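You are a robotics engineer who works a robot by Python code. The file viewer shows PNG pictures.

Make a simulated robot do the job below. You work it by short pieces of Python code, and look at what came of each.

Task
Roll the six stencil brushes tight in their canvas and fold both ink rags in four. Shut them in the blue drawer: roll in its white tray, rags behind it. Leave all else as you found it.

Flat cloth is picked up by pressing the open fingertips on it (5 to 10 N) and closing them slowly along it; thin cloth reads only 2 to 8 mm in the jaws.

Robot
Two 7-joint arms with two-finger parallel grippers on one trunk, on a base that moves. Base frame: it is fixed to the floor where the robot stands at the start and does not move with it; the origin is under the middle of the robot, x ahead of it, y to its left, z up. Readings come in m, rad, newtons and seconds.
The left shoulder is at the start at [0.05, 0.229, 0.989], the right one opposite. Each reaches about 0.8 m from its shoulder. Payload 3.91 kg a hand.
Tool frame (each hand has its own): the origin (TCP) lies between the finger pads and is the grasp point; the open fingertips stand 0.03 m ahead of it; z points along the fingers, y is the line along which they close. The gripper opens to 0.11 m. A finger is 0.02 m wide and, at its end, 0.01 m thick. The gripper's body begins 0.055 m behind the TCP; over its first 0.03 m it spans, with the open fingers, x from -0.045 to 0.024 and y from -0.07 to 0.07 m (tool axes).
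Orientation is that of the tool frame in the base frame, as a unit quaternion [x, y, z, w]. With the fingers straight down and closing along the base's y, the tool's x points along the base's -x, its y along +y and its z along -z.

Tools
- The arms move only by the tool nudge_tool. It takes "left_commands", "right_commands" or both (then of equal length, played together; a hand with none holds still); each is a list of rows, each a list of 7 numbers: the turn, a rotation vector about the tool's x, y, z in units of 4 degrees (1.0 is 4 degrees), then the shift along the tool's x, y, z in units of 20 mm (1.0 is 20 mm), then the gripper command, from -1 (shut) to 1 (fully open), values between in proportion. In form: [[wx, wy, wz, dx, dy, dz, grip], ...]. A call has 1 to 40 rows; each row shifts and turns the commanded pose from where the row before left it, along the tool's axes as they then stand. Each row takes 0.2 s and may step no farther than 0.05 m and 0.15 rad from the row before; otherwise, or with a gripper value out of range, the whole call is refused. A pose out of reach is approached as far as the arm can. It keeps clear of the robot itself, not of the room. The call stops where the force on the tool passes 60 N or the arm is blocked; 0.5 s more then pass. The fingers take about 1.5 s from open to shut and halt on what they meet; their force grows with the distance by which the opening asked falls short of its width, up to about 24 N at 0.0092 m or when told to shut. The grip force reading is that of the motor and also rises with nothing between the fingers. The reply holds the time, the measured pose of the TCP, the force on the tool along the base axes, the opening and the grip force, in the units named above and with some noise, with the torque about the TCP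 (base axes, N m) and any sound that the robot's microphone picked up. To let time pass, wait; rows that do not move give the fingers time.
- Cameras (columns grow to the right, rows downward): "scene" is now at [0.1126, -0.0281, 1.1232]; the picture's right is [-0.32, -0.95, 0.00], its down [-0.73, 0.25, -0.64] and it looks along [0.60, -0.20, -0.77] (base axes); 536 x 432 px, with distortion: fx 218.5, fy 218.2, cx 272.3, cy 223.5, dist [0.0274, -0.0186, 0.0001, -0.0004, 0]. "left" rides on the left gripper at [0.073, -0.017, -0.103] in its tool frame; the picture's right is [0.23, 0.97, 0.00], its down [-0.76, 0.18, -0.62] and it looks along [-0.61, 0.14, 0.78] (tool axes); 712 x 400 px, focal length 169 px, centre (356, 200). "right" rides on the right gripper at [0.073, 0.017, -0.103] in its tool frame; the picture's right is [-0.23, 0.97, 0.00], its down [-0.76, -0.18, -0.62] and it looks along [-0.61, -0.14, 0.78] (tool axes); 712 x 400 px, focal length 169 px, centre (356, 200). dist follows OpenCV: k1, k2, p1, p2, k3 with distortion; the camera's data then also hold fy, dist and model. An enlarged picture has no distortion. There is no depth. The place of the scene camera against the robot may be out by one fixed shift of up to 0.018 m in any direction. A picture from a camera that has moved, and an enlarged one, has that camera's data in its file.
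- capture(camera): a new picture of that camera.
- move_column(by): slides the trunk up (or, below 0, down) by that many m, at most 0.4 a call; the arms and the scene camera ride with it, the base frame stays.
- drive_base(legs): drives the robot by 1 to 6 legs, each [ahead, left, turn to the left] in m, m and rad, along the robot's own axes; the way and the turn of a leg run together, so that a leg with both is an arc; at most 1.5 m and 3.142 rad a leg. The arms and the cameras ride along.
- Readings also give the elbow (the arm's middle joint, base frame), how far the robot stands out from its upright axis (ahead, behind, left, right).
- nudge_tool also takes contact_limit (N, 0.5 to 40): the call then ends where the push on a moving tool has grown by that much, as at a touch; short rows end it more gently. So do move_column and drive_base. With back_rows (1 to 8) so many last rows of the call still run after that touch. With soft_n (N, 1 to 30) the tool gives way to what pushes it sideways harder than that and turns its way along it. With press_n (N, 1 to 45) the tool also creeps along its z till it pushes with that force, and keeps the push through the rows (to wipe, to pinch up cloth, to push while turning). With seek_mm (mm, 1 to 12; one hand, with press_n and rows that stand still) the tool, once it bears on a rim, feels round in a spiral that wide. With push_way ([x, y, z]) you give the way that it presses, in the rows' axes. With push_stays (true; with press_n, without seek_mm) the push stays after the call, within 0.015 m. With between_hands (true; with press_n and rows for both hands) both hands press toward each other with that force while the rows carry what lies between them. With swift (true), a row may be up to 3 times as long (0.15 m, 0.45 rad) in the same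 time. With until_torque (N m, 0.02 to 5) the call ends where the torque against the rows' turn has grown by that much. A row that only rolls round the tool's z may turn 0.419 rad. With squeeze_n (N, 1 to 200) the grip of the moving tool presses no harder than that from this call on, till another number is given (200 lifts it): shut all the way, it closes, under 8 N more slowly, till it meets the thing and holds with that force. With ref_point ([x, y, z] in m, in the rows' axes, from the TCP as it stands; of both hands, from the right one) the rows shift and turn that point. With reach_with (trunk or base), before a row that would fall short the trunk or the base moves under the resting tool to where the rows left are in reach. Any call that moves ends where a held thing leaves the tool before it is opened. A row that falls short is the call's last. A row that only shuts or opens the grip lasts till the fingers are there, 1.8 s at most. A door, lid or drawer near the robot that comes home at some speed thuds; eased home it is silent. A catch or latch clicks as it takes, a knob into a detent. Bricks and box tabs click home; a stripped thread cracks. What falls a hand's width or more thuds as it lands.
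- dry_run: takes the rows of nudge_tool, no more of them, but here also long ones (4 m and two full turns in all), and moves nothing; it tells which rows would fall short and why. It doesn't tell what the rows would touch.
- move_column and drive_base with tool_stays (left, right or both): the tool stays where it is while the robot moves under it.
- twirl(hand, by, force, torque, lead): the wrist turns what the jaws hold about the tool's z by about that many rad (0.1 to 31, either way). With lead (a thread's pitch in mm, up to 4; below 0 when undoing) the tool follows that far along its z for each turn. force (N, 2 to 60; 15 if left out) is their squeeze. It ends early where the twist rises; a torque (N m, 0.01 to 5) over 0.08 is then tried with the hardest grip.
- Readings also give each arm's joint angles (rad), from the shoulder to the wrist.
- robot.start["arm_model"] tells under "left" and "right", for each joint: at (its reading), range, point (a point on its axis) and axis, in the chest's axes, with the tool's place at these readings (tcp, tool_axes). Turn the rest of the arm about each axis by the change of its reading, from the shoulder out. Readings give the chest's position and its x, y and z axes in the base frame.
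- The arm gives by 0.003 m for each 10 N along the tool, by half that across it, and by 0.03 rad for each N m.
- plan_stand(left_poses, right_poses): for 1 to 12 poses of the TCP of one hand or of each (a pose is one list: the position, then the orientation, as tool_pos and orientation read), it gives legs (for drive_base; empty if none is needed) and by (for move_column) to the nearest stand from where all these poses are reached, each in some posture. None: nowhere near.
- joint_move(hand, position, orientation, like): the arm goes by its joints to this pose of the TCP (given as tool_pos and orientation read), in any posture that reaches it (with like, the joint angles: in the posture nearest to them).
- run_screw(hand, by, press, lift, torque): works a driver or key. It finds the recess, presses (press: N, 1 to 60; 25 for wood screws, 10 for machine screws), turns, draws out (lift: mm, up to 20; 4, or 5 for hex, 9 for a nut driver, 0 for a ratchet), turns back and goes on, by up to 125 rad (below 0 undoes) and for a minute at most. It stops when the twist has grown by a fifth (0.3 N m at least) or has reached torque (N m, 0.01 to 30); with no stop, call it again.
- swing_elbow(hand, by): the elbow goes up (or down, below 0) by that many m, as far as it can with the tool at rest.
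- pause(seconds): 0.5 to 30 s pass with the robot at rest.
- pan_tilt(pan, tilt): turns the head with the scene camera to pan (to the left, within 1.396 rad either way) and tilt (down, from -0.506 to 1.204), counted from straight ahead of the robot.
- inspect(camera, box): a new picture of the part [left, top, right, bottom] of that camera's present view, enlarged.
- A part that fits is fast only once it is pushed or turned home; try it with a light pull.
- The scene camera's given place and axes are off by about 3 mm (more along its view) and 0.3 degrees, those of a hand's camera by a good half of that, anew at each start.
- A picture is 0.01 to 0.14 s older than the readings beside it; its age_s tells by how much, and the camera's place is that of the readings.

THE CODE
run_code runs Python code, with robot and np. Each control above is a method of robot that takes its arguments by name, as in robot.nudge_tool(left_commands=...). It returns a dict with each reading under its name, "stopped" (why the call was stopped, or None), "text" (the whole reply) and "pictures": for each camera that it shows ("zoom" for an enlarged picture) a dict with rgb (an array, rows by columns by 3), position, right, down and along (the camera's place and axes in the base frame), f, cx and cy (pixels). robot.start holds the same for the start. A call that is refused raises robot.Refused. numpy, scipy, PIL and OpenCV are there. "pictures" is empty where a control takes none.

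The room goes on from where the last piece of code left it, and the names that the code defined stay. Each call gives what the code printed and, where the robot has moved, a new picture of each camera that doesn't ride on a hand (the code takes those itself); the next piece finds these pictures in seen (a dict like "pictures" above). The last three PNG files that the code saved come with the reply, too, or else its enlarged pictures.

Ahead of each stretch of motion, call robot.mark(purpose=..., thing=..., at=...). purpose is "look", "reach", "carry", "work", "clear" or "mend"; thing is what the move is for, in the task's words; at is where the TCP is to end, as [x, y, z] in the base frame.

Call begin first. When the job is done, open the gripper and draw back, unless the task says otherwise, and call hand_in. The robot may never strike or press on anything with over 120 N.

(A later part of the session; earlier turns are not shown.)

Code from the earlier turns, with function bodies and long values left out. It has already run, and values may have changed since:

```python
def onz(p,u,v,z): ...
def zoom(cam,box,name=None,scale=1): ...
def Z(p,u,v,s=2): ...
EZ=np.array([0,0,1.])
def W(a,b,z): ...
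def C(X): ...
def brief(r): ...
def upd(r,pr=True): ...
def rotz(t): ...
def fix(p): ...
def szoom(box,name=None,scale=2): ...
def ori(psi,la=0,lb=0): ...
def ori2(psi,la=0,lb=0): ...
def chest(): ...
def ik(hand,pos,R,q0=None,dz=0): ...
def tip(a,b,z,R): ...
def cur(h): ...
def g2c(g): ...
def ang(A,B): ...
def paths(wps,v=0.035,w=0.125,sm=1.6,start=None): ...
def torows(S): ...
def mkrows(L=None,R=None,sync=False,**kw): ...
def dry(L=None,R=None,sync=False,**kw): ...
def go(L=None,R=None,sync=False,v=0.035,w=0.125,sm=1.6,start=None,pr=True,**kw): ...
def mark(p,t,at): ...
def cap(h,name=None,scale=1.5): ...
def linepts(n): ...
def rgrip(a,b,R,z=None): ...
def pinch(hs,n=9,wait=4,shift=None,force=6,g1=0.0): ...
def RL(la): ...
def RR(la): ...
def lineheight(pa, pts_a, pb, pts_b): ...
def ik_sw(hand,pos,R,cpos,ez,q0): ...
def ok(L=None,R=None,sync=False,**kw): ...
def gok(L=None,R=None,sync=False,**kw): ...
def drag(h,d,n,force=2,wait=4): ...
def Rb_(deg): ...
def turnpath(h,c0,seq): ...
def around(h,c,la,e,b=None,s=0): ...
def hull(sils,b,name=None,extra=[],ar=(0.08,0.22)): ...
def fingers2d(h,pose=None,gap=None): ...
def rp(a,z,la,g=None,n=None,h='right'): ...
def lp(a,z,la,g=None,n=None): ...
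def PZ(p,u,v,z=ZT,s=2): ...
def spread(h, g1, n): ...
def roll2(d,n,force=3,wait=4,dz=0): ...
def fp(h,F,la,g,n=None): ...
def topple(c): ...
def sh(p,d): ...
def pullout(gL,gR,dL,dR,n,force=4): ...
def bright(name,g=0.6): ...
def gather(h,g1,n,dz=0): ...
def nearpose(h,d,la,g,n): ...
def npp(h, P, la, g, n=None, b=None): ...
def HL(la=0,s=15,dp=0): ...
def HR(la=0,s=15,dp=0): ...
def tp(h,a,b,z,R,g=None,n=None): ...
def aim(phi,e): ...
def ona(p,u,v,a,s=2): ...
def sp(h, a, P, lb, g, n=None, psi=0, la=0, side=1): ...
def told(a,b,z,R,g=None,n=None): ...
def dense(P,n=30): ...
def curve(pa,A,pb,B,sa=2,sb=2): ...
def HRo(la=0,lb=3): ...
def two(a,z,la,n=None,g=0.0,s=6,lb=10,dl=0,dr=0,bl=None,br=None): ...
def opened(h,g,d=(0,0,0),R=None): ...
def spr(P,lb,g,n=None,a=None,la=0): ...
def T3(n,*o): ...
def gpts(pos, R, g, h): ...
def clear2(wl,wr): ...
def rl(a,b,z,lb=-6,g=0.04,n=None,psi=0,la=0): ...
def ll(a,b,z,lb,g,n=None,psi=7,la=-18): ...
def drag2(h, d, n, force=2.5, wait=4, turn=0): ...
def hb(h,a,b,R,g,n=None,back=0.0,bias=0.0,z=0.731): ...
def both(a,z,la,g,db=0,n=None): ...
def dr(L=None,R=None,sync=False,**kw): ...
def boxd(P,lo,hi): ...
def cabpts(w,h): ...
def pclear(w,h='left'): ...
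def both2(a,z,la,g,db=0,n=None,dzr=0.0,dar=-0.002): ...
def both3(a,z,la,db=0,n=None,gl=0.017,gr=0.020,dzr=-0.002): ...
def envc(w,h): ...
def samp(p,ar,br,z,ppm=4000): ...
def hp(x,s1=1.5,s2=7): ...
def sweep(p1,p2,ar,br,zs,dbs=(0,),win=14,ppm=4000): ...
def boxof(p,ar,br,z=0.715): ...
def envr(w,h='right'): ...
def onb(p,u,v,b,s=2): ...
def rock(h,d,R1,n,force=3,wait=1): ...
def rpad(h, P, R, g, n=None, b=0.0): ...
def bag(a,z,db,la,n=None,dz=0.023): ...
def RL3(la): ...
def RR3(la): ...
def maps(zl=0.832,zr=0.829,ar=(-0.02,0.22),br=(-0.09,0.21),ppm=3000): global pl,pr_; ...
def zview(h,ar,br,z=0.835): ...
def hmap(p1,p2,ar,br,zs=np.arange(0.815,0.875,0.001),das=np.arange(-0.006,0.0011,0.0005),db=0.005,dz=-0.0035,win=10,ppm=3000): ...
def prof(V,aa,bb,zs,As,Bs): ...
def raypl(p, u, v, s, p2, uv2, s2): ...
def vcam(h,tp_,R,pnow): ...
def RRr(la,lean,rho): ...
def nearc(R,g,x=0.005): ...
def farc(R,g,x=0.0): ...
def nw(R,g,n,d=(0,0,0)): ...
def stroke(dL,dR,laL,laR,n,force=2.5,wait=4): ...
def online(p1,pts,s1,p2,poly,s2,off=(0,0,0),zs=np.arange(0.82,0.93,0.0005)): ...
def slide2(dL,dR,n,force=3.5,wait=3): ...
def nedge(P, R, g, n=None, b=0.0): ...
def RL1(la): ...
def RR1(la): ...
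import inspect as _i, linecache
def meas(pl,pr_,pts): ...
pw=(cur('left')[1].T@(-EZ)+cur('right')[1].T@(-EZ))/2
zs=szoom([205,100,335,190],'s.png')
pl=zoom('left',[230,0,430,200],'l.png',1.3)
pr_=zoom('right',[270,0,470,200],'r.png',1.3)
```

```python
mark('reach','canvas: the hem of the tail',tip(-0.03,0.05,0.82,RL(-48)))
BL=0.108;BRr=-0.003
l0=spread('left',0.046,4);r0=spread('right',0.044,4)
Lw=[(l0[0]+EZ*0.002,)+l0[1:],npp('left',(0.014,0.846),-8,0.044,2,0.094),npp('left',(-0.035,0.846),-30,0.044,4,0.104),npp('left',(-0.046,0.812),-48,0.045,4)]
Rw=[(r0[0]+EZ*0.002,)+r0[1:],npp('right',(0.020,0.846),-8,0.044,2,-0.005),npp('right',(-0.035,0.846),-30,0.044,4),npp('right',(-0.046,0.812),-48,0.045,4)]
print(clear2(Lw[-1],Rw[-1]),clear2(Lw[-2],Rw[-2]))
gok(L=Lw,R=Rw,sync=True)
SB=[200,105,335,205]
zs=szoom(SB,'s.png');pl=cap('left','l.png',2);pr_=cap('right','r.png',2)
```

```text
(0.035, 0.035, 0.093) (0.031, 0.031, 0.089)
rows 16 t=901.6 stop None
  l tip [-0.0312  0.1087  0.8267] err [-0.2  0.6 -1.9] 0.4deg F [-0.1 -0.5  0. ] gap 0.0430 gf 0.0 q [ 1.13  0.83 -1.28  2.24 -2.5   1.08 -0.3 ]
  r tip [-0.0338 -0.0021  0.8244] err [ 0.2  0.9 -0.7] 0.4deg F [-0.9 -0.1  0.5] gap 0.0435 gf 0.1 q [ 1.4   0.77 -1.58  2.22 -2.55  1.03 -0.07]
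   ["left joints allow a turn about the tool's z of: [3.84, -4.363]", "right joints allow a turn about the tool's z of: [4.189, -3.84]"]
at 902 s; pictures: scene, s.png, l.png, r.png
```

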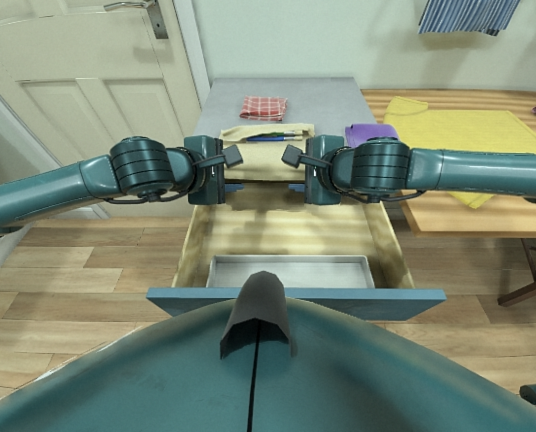

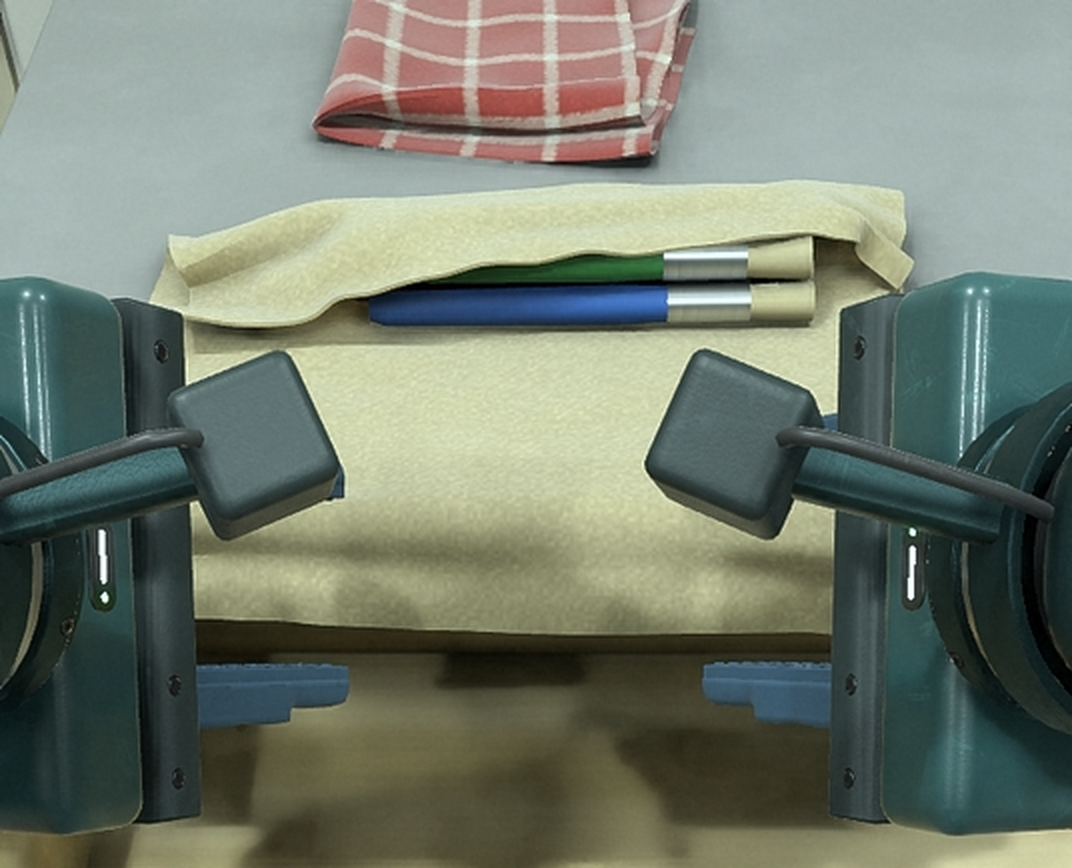

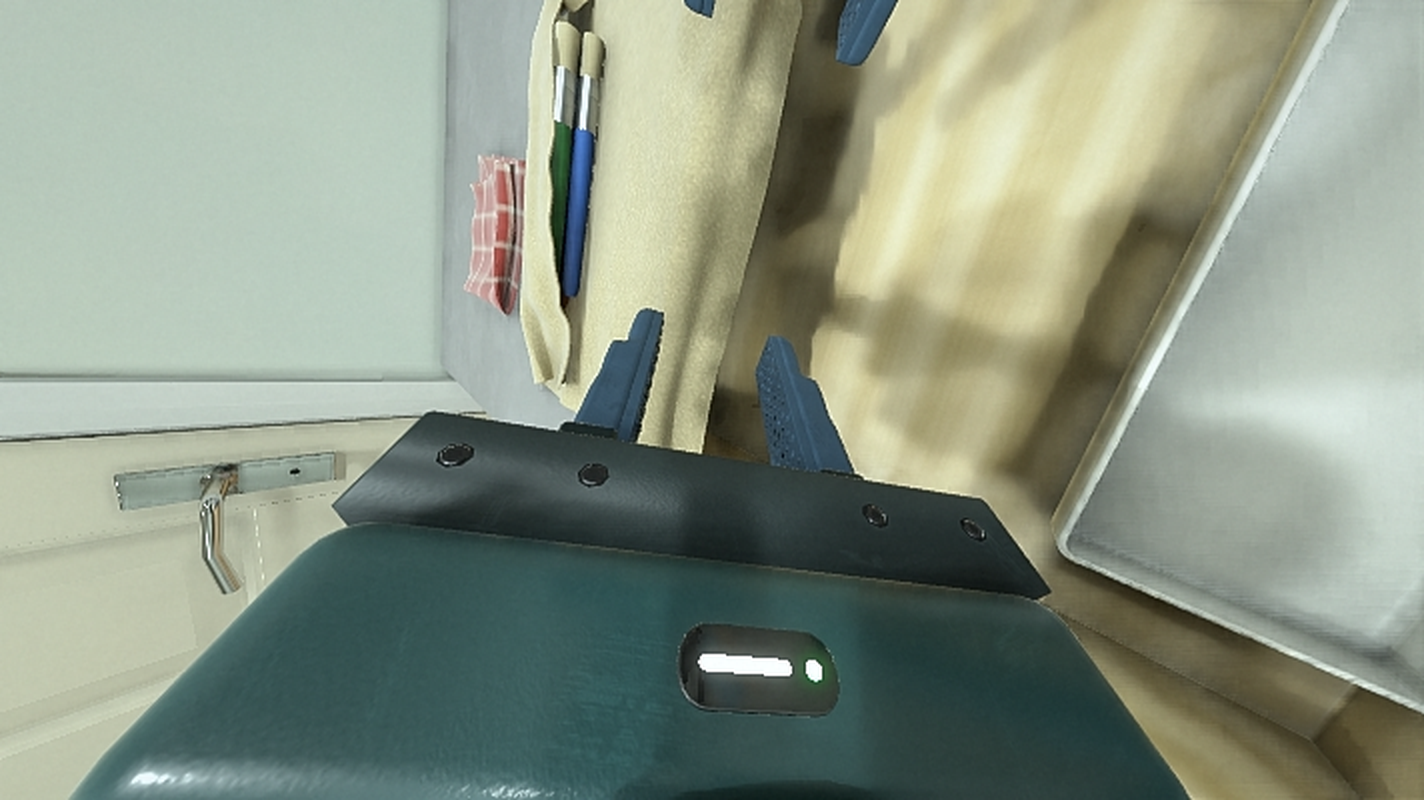

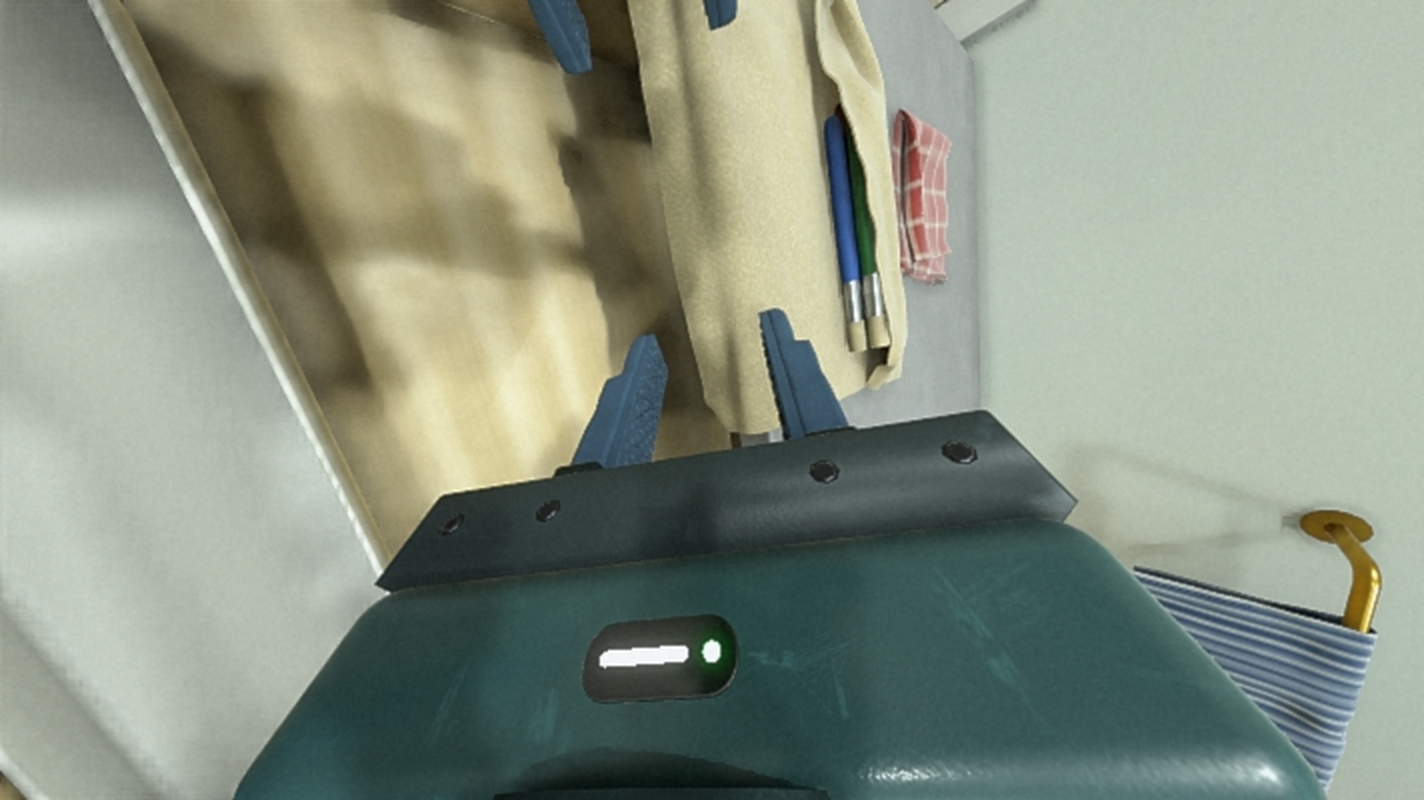

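```python
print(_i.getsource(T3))
for nm,uv in [('blue L',(370,308)),('blue R',(815,303)),('blue ferr',(667,303)),('green R',(814,256)),('green ferr',(663,267)),('rear',(400,197)),('rear',(600,184)),('rear',(800,181)),('hem',(400,287)),('hem',(600,251)),('hem',(750,243))]:
    print(nm,[PZ(zs,*uv,z).round(4).tolist() for z in (0.829,0.838,0.846,0.852)])
for nm,a,b_,c in [('blue ferr',(667,303),(588,132),(851,283)),('green ferr',(663,267),(563,122),(872,275)),('blue L',(370,308),(571,295),(832,117)),('blue R',(815,303),(594,33),(857,350)),('green R',(814,256),(566,23),(879,347))]:
    try: print(nm,T3(Z(zs,*a),Z(pl,*b_)),T3(Z(zs,*a),Z(pr_,*c)))
    except Exception as e: print(e)
z2=szoom([225,120,325,160],'z.png');zl=zoom('left',[245,0,325,200],'l.png',1.5);zr=zoom('right',[390,0,470,200],'r.png',1.5)
```

```text
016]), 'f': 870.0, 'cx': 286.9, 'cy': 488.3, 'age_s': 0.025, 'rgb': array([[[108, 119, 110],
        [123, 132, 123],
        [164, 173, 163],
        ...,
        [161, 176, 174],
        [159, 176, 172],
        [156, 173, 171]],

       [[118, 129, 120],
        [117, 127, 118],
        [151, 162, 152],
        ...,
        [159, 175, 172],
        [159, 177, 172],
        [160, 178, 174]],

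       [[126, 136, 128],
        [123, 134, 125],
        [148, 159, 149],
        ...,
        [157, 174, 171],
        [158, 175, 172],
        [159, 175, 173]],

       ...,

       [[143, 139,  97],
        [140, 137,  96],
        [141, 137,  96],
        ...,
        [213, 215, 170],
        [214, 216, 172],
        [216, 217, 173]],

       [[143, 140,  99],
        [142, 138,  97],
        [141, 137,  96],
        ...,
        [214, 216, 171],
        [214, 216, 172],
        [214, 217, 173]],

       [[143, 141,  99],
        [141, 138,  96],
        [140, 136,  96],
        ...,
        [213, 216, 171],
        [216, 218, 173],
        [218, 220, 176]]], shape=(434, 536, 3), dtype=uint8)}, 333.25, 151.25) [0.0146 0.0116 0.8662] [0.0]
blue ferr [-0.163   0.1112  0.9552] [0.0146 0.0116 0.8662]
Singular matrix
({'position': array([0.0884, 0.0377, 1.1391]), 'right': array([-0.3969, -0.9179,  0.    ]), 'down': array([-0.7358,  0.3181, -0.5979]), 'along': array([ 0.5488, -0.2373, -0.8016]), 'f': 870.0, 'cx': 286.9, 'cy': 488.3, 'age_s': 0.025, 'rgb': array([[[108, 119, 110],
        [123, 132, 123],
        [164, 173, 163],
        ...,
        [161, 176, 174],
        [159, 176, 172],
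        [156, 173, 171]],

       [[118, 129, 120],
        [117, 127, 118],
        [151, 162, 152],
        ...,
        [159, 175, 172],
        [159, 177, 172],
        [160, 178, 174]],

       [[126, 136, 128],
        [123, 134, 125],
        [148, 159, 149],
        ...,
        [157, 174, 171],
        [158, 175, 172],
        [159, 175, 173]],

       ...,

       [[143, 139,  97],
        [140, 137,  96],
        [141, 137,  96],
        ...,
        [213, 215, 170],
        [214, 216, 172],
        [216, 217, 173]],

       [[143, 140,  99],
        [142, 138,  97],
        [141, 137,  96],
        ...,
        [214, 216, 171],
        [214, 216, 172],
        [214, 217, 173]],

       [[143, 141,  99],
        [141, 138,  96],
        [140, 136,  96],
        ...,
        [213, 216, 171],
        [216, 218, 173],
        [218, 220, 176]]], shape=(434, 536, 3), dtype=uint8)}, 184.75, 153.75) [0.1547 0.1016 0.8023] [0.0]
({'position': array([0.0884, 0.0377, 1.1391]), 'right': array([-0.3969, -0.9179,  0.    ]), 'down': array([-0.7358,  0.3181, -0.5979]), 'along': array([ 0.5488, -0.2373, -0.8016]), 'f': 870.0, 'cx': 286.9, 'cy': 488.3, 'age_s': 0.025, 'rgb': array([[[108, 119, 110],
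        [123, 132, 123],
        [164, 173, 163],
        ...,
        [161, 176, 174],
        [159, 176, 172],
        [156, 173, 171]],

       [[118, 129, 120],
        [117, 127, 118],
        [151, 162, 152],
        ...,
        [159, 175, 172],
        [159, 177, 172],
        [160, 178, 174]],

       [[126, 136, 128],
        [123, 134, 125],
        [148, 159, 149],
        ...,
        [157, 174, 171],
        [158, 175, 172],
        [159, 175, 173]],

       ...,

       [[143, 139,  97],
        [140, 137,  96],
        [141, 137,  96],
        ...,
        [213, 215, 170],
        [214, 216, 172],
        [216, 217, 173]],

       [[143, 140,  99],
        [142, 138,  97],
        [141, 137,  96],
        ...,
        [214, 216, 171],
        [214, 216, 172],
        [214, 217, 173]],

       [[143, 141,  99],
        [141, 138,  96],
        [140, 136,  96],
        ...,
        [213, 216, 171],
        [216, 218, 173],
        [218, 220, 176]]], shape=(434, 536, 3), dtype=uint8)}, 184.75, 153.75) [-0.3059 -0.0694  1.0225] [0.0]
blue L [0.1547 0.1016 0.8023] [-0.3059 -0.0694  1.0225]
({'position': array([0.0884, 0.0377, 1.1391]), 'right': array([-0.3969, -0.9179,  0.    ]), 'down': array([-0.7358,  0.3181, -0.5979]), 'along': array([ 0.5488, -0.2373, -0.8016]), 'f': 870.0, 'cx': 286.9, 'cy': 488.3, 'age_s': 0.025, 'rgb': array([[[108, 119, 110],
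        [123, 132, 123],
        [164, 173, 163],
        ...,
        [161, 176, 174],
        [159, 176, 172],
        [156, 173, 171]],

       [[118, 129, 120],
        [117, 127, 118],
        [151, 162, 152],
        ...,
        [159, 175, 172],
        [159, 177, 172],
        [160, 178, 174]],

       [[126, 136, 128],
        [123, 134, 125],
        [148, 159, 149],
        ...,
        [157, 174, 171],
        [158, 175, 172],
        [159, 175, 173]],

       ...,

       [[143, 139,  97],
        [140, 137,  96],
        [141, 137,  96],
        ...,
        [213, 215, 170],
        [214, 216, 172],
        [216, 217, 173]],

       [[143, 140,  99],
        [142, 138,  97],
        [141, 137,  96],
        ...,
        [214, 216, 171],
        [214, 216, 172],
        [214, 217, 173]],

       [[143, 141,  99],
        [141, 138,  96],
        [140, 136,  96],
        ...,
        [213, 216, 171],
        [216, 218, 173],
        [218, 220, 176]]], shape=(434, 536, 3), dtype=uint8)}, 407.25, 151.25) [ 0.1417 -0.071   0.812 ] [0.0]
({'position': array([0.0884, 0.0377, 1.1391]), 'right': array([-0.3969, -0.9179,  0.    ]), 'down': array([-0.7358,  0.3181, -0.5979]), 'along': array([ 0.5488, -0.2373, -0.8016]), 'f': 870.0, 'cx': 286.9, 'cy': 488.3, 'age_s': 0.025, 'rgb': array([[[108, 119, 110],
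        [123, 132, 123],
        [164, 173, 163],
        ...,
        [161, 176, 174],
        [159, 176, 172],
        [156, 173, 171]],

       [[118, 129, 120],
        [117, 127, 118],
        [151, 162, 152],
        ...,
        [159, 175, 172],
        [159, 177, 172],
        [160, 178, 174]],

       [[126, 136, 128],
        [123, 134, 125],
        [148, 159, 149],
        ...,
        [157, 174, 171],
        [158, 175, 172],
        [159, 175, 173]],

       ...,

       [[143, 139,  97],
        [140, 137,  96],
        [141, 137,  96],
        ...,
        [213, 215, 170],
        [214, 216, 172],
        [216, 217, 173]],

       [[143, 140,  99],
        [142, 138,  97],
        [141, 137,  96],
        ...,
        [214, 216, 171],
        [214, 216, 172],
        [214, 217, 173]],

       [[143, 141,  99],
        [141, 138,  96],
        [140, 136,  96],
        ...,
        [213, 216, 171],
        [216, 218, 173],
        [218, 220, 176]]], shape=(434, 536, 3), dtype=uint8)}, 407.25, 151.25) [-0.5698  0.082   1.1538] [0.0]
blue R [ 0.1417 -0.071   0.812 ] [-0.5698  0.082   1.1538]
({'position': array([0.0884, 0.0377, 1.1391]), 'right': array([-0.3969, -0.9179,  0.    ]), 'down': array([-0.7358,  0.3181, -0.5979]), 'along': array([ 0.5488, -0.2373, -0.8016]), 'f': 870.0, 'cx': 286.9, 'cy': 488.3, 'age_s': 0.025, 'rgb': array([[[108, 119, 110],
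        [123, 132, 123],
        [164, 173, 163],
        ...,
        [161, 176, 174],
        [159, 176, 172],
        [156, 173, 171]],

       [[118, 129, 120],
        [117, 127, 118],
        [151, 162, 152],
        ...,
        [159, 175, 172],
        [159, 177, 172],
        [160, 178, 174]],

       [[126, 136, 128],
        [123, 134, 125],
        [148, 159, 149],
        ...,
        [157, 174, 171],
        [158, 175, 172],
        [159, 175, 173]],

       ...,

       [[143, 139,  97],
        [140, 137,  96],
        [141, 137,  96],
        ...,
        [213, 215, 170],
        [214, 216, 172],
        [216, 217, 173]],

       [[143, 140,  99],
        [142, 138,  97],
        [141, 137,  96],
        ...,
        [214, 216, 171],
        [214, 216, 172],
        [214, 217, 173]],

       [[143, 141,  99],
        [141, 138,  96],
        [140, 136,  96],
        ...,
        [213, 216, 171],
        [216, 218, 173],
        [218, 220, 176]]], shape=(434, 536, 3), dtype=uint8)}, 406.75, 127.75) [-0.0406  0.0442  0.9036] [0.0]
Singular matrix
at 902 s; pictures: z.png, l.png, r.png
```

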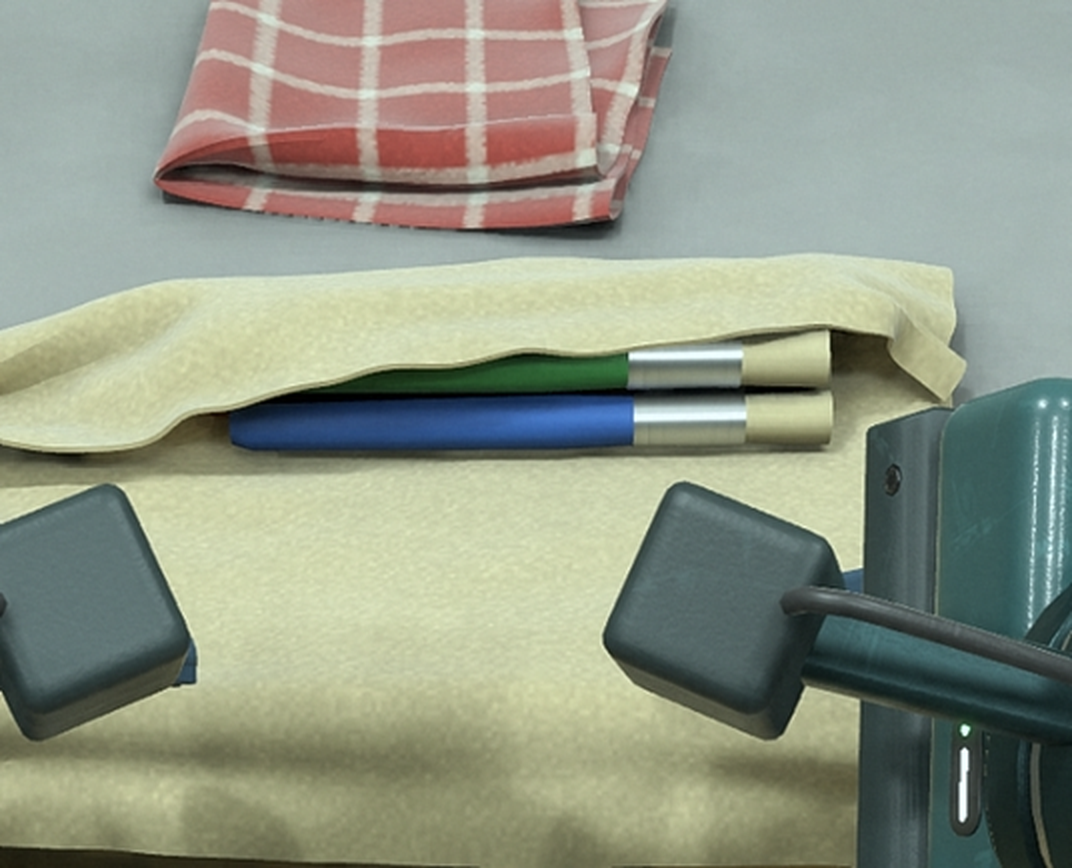

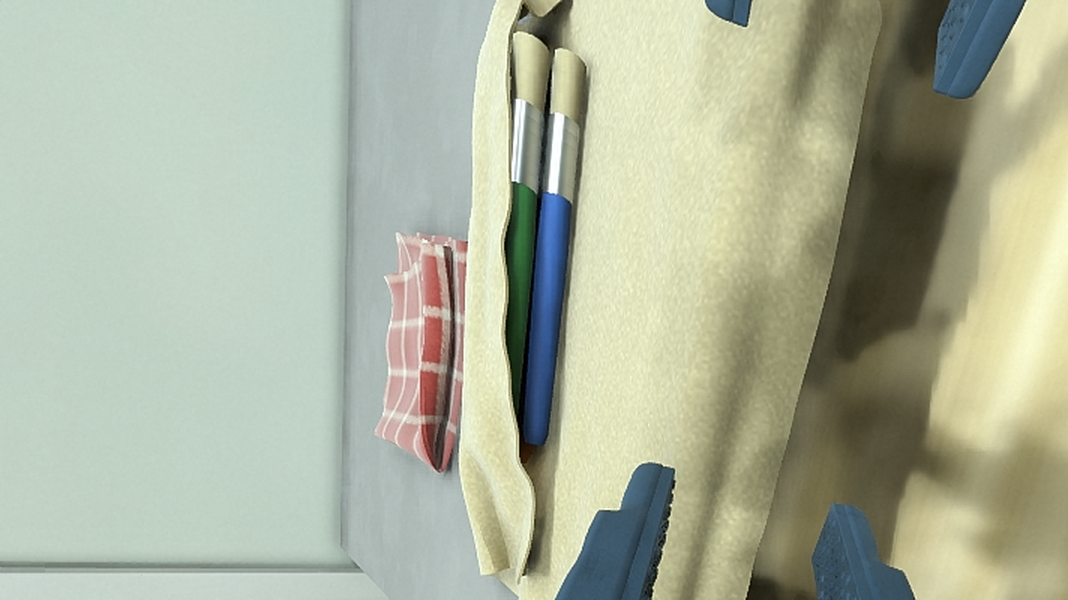

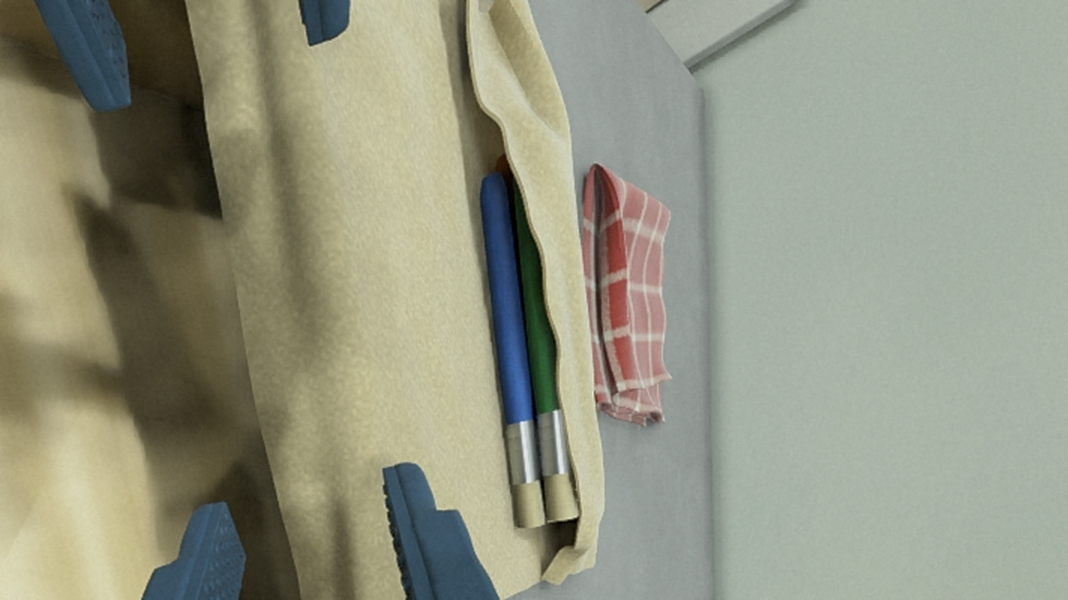

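```python
def ray_(p,u,v,s=2):
    a=C(onz(*Z(p,u,v,s),0.80));b=C(onz(*Z(p,u,v,s),0.86));d=b-a;return a,d/np.linalg.norm(d)
def tri_(*rs):
    A=np.zeros((3,3));b=np.zeros(3)
    for o,d in rs:
        M=np.eye(3)-np.outer(d,d);A+=M;b+=M@o
    x=np.linalg.solve(A,b);return x.round(4),[round(float(np.linalg.norm(np.cross(x-o,d))),4) for o,d in rs]
for nm,uv in [('blue L',(370,308)),('blue R',(815,303)),('green R',(814,256)),('rear',(400,197)),('rear',(600,184)),('rear',(800,181)),('hem',(400,287)),('hem',(600,251)),('hem',(750,243))]:
    print(nm,[PZ(zs,*uv,z).round(3).tolist() for z in (0.829,0.838,0.846,0.852)])
for nm,a,b_,c in [('blue ferr',(633,420),(555,195),(521,424)),('green ferr',(627,368),(521,183),(546,412)),('blue L',(230,425),(536,445),(492,174)),('blue R',(833,417),(570,51),(528,527)),('green R',(831,358),(529,35),(562,520))]:
    print(nm,tri_(ray_(z2,*a),ray_(zl,*b_,1.5),ray_(zr,*c,1.5)))
```

```text
blue L [[0.091, 0.101, 0.829], [0.077, 0.099, 0.838], [0.064, 0.098, 0.846], [0.055, 0.096, 0.852]]
blue R [[0.094, -0.038, 0.829], [0.08, -0.036, 0.838], [0.067, -0.034, 0.846], [0.057, -0.032, 0.852]]
green R [[0.121, -0.04, 0.829], [0.105, -0.038, 0.838], [0.092, -0.036, 0.846], [0.082, -0.034, 0.852]]
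rear [[0.156, 0.096, 0.829], [0.14, 0.094, 0.838], [0.125, 0.092, 0.846], [0.115, 0.091, 0.852]]
rear [[0.164, 0.029, 0.829], [0.148, 0.029, 0.838], [0.133, 0.029, 0.846], [0.122, 0.029, 0.852]]
rear [[0.166, -0.039, 0.829], [0.15, -0.037, 0.838], [0.135, -0.035, 0.846], [0.124, -0.033, 0.852]]
hem [[0.103, 0.092, 0.829], [0.088, 0.091, 0.838], [0.075, 0.089, 0.846], [0.065, 0.088, 0.852]]
hem [[0.123, 0.029, 0.829], [0.108, 0.029, 0.838], [0.095, 0.03, 0.846], [0.084, 0.03, 0.852]]
hem [[0.128, -0.02, 0.829], [0.113, -0.018, 0.838], [0.099, -0.017, 0.846], [0.089, -0.015, 0.852]]
blue ferr (array([0.0794, 0.0114, 0.838 ]), [0.0022, 0.0027, 0.0032])
green ferr (array([0.0805, 0.0134, 0.8493]), [0.0025, 0.0033, 0.0044])
blue L (array([0.0745, 0.1008, 0.8391]), [0.0017, 0.0016, 0.0017])
blue R (array([ 0.0803, -0.033 ,  0.837 ]), [0.0031, 0.0032, 0.0053])
green R (array([ 0.0863, -0.032 ,  0.8485]), [0.0028, 0.0034, 0.0047])
at 902 s; pictures: none, as the robot has not moved
```

```python
mark('reach','canvas: the hem of the tail',tip(-0.01,0.05,0.84,RL(-48)))
seq=[((-0.036,0.790),0.058,3),((-0.016,0.783),0.068,2),((-0.008,0.785),0.067,1),((-0.014,0.796),0.056,2),((-0.018,0.811),0.044,3),((-0.016,0.826),0.034,3)]
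Lw=[npp('left',P,-48,g,n) for P,g,n in seq];Rw=[npp('right',P,-48,g,n) for P,g,n in seq]
print([envr(w,'left') for w in Lw[1:3]],[envr(w,'right') for w in Rw[1:3]])
gok(L=Lw,R=Rw,sync=True)
zs=szoom(SB,'s.png');zoom('left',[290,0,450,220],'l.png',1.5);zoom('right',[280,0,440,220],'r.png',1.5)
```

```text
[[0.143, 0.143, 0.302, 0.049, 0.349, 0.0], [0.15, 0.15, 0.303, 0.05, 0.349, 0.0]] [[0.138, 0.138, 0.129, 0.199, 0.166, 0.0], [0.146, 0.145, 0.13, 0.199, 0.167, 0.0]]
rows 16 t=905.0 stop None
  l tip [-0.0038  0.1076  0.8385] err [ 0.9 -0.3 -0. ] 0.5deg F [-0.2 -0.8  0.1] gap 0.0351 gf 0.1 q [ 1.17  0.8  -1.26  2.14 -2.43  1.05 -0.38]
  r tip [-0.0076 -0.0031  0.8348] err [-0.  -0.1 -0.4] 0.2deg F [-1.2 -0.2  0.2] gap 0.0344 gf 0.0 q [ 1.43  0.76 -1.57  2.14 -2.49  0.98 -0.13]
   ["left joints allow a turn about the tool's z of: [3.84, -4.363]", "right joints allow a turn about the tool's z of: [4.189, -3.84]"]
at 905 s; pictures: scene, s.png, l.png, r.png
```

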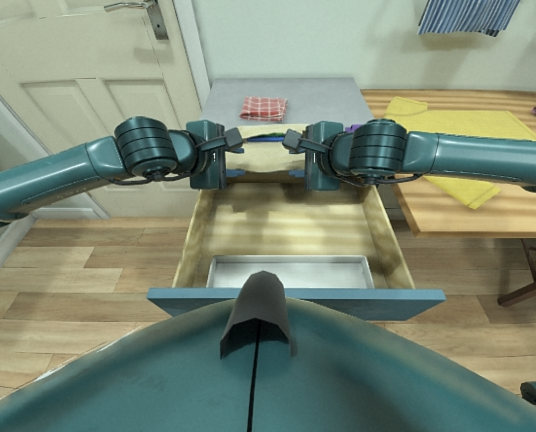

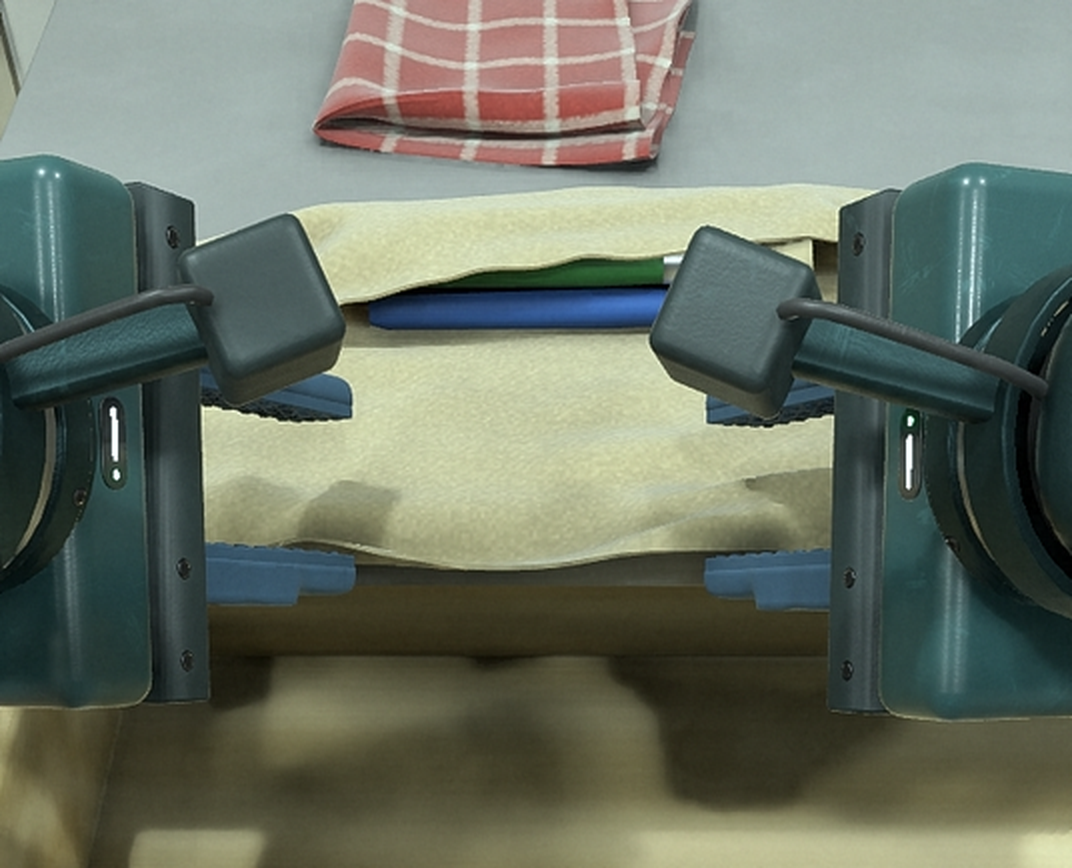

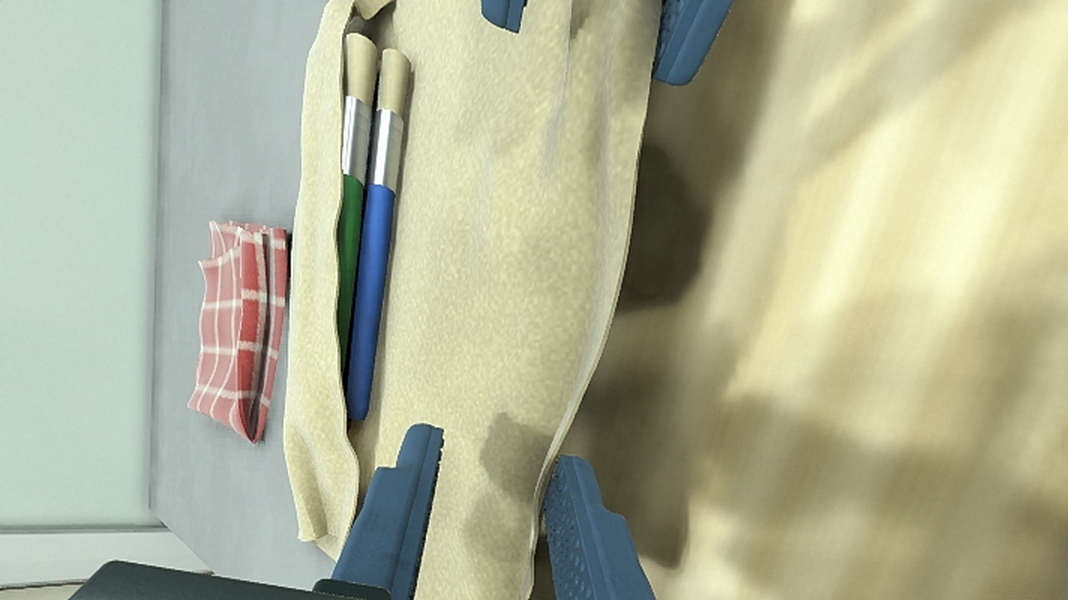

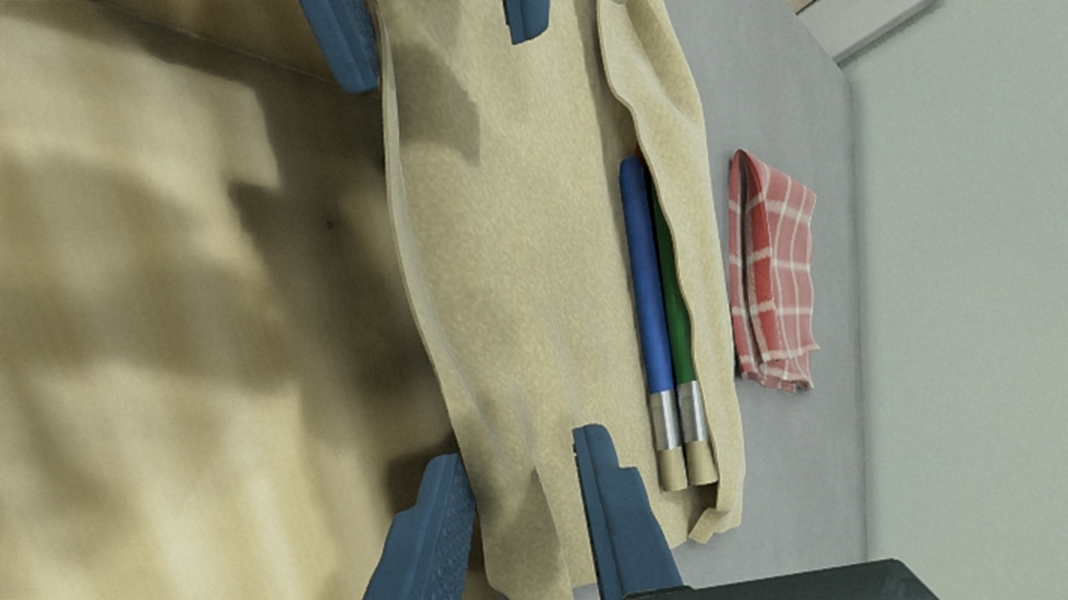

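```python
seq=[((-0.012,0.837),0.026,3),((-0.002,0.842),0.018,3)]
gok(L=[npp('left',P,-48,g,n) for P,g,n in seq],R=[npp('right',P,-48,g,n) for P,g,n in seq],sync=True)
zs=szoom(SB,'s.png');zoom('left',[310,100,420,220],'l.png',1.5);zoom('right',[290,100,400,220],'r.png',1.5)
```

```text
rows 8 t=907.2 stop None
  l tip [0.0037 0.1077 0.8489] err [-0.3 -0.3  0.2] 0.1deg F [-0.2 -0.7  0. ] gap 0.0181 gf 0.0 q [ 1.21  0.8  -1.26  2.12 -2.4   1.05 -0.38]
  r tip [ 0.001  -0.0029  0.8457] err [-0.1  0.1  0.4] 0.2deg F [-1.3 -0.1  0.5] gap 0.0183 gf 0.0 q [ 1.48  0.75 -1.58  2.11 -2.44  0.97 -0.14]
   ["left joints allow a turn about the tool's z of: [3.84, -4.363]", "right joints allow a turn about the tool's z of: [4.189, -3.84]"]
at 907 s; pictures: scene, s.png, l.png, r.png
```

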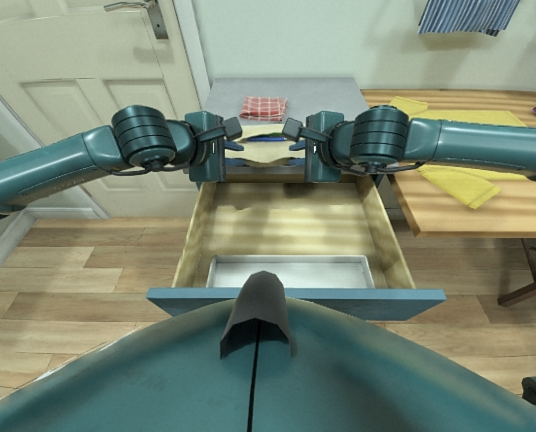

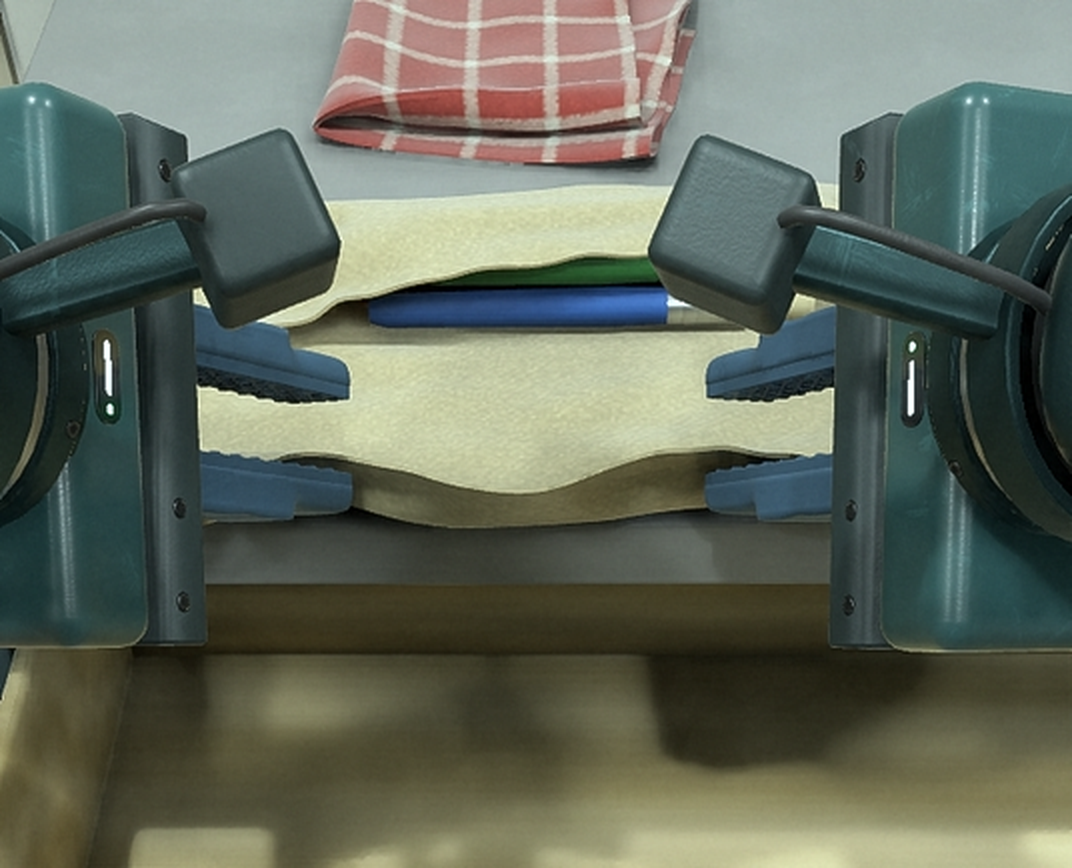

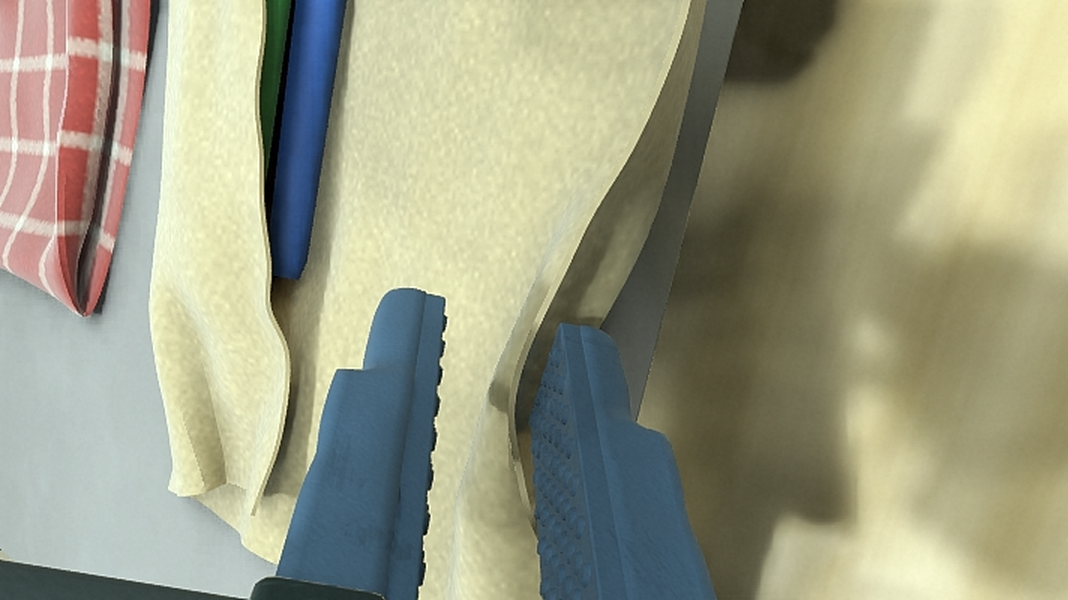

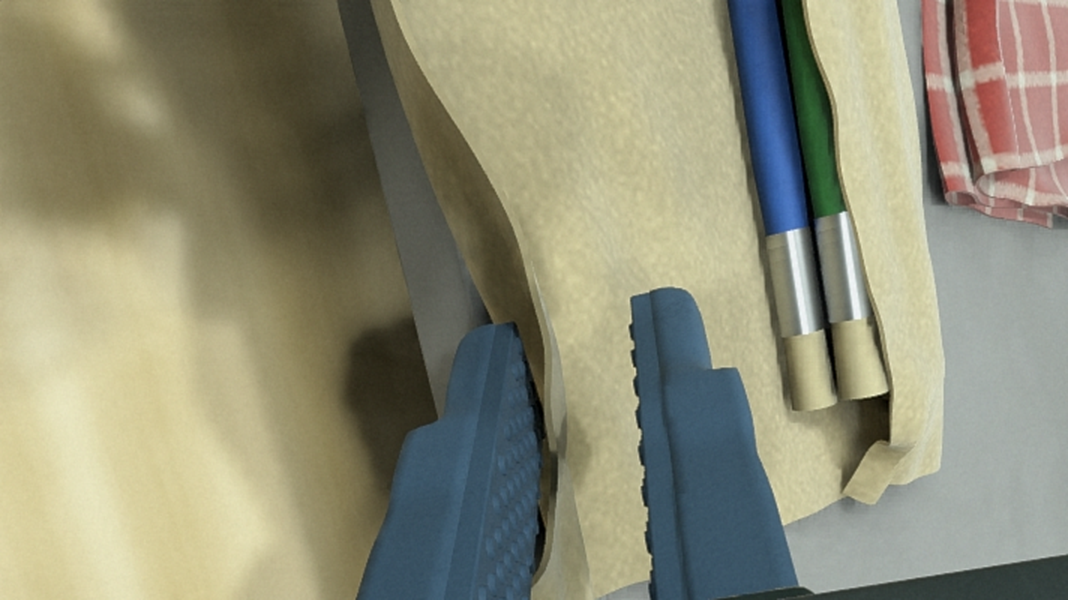

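```python
seq=[((0.006,0.8365),0.016,3)]
gok(L=[npp('left',P,-48,g,n) for P,g,n in seq],R=[npp('right',P,-48,g,n) for P,g,n in seq],sync=True)
zs=szoom([225,130,325,180],'s.png');zoom('left',[310,100,420,220],'l.png',1.5);zoom('right',[290,100,400,220],'r.png',1.5)
```

```text
rows 5 t=908.7 stop None
  l tip [0.0109 0.1082 0.8427] err [-0.5  0.2  0.3] 0.1deg F [-0.4 -0.8 -0.1] gap 0.0181 gf 0.0 q [ 1.2   0.79 -1.26  2.09 -2.4   1.03 -0.4 ]
  r tip [ 0.0079 -0.0032  0.8381] err [-0.3 -0.2 -0.7] 0.4deg F [-1.1 -0.2  0.6] gap 0.0151 gf 0.1 q [ 1.46  0.74 -1.58  2.08 -2.44  0.94 -0.16]
   ["left joints allow a turn about the tool's z of: [3.84, -4.363]", "right joints allow a turn about the tool's z of: [4.189, -3.84]"]
at 909 s; pictures: scene, s.png, l.png, r.png
```

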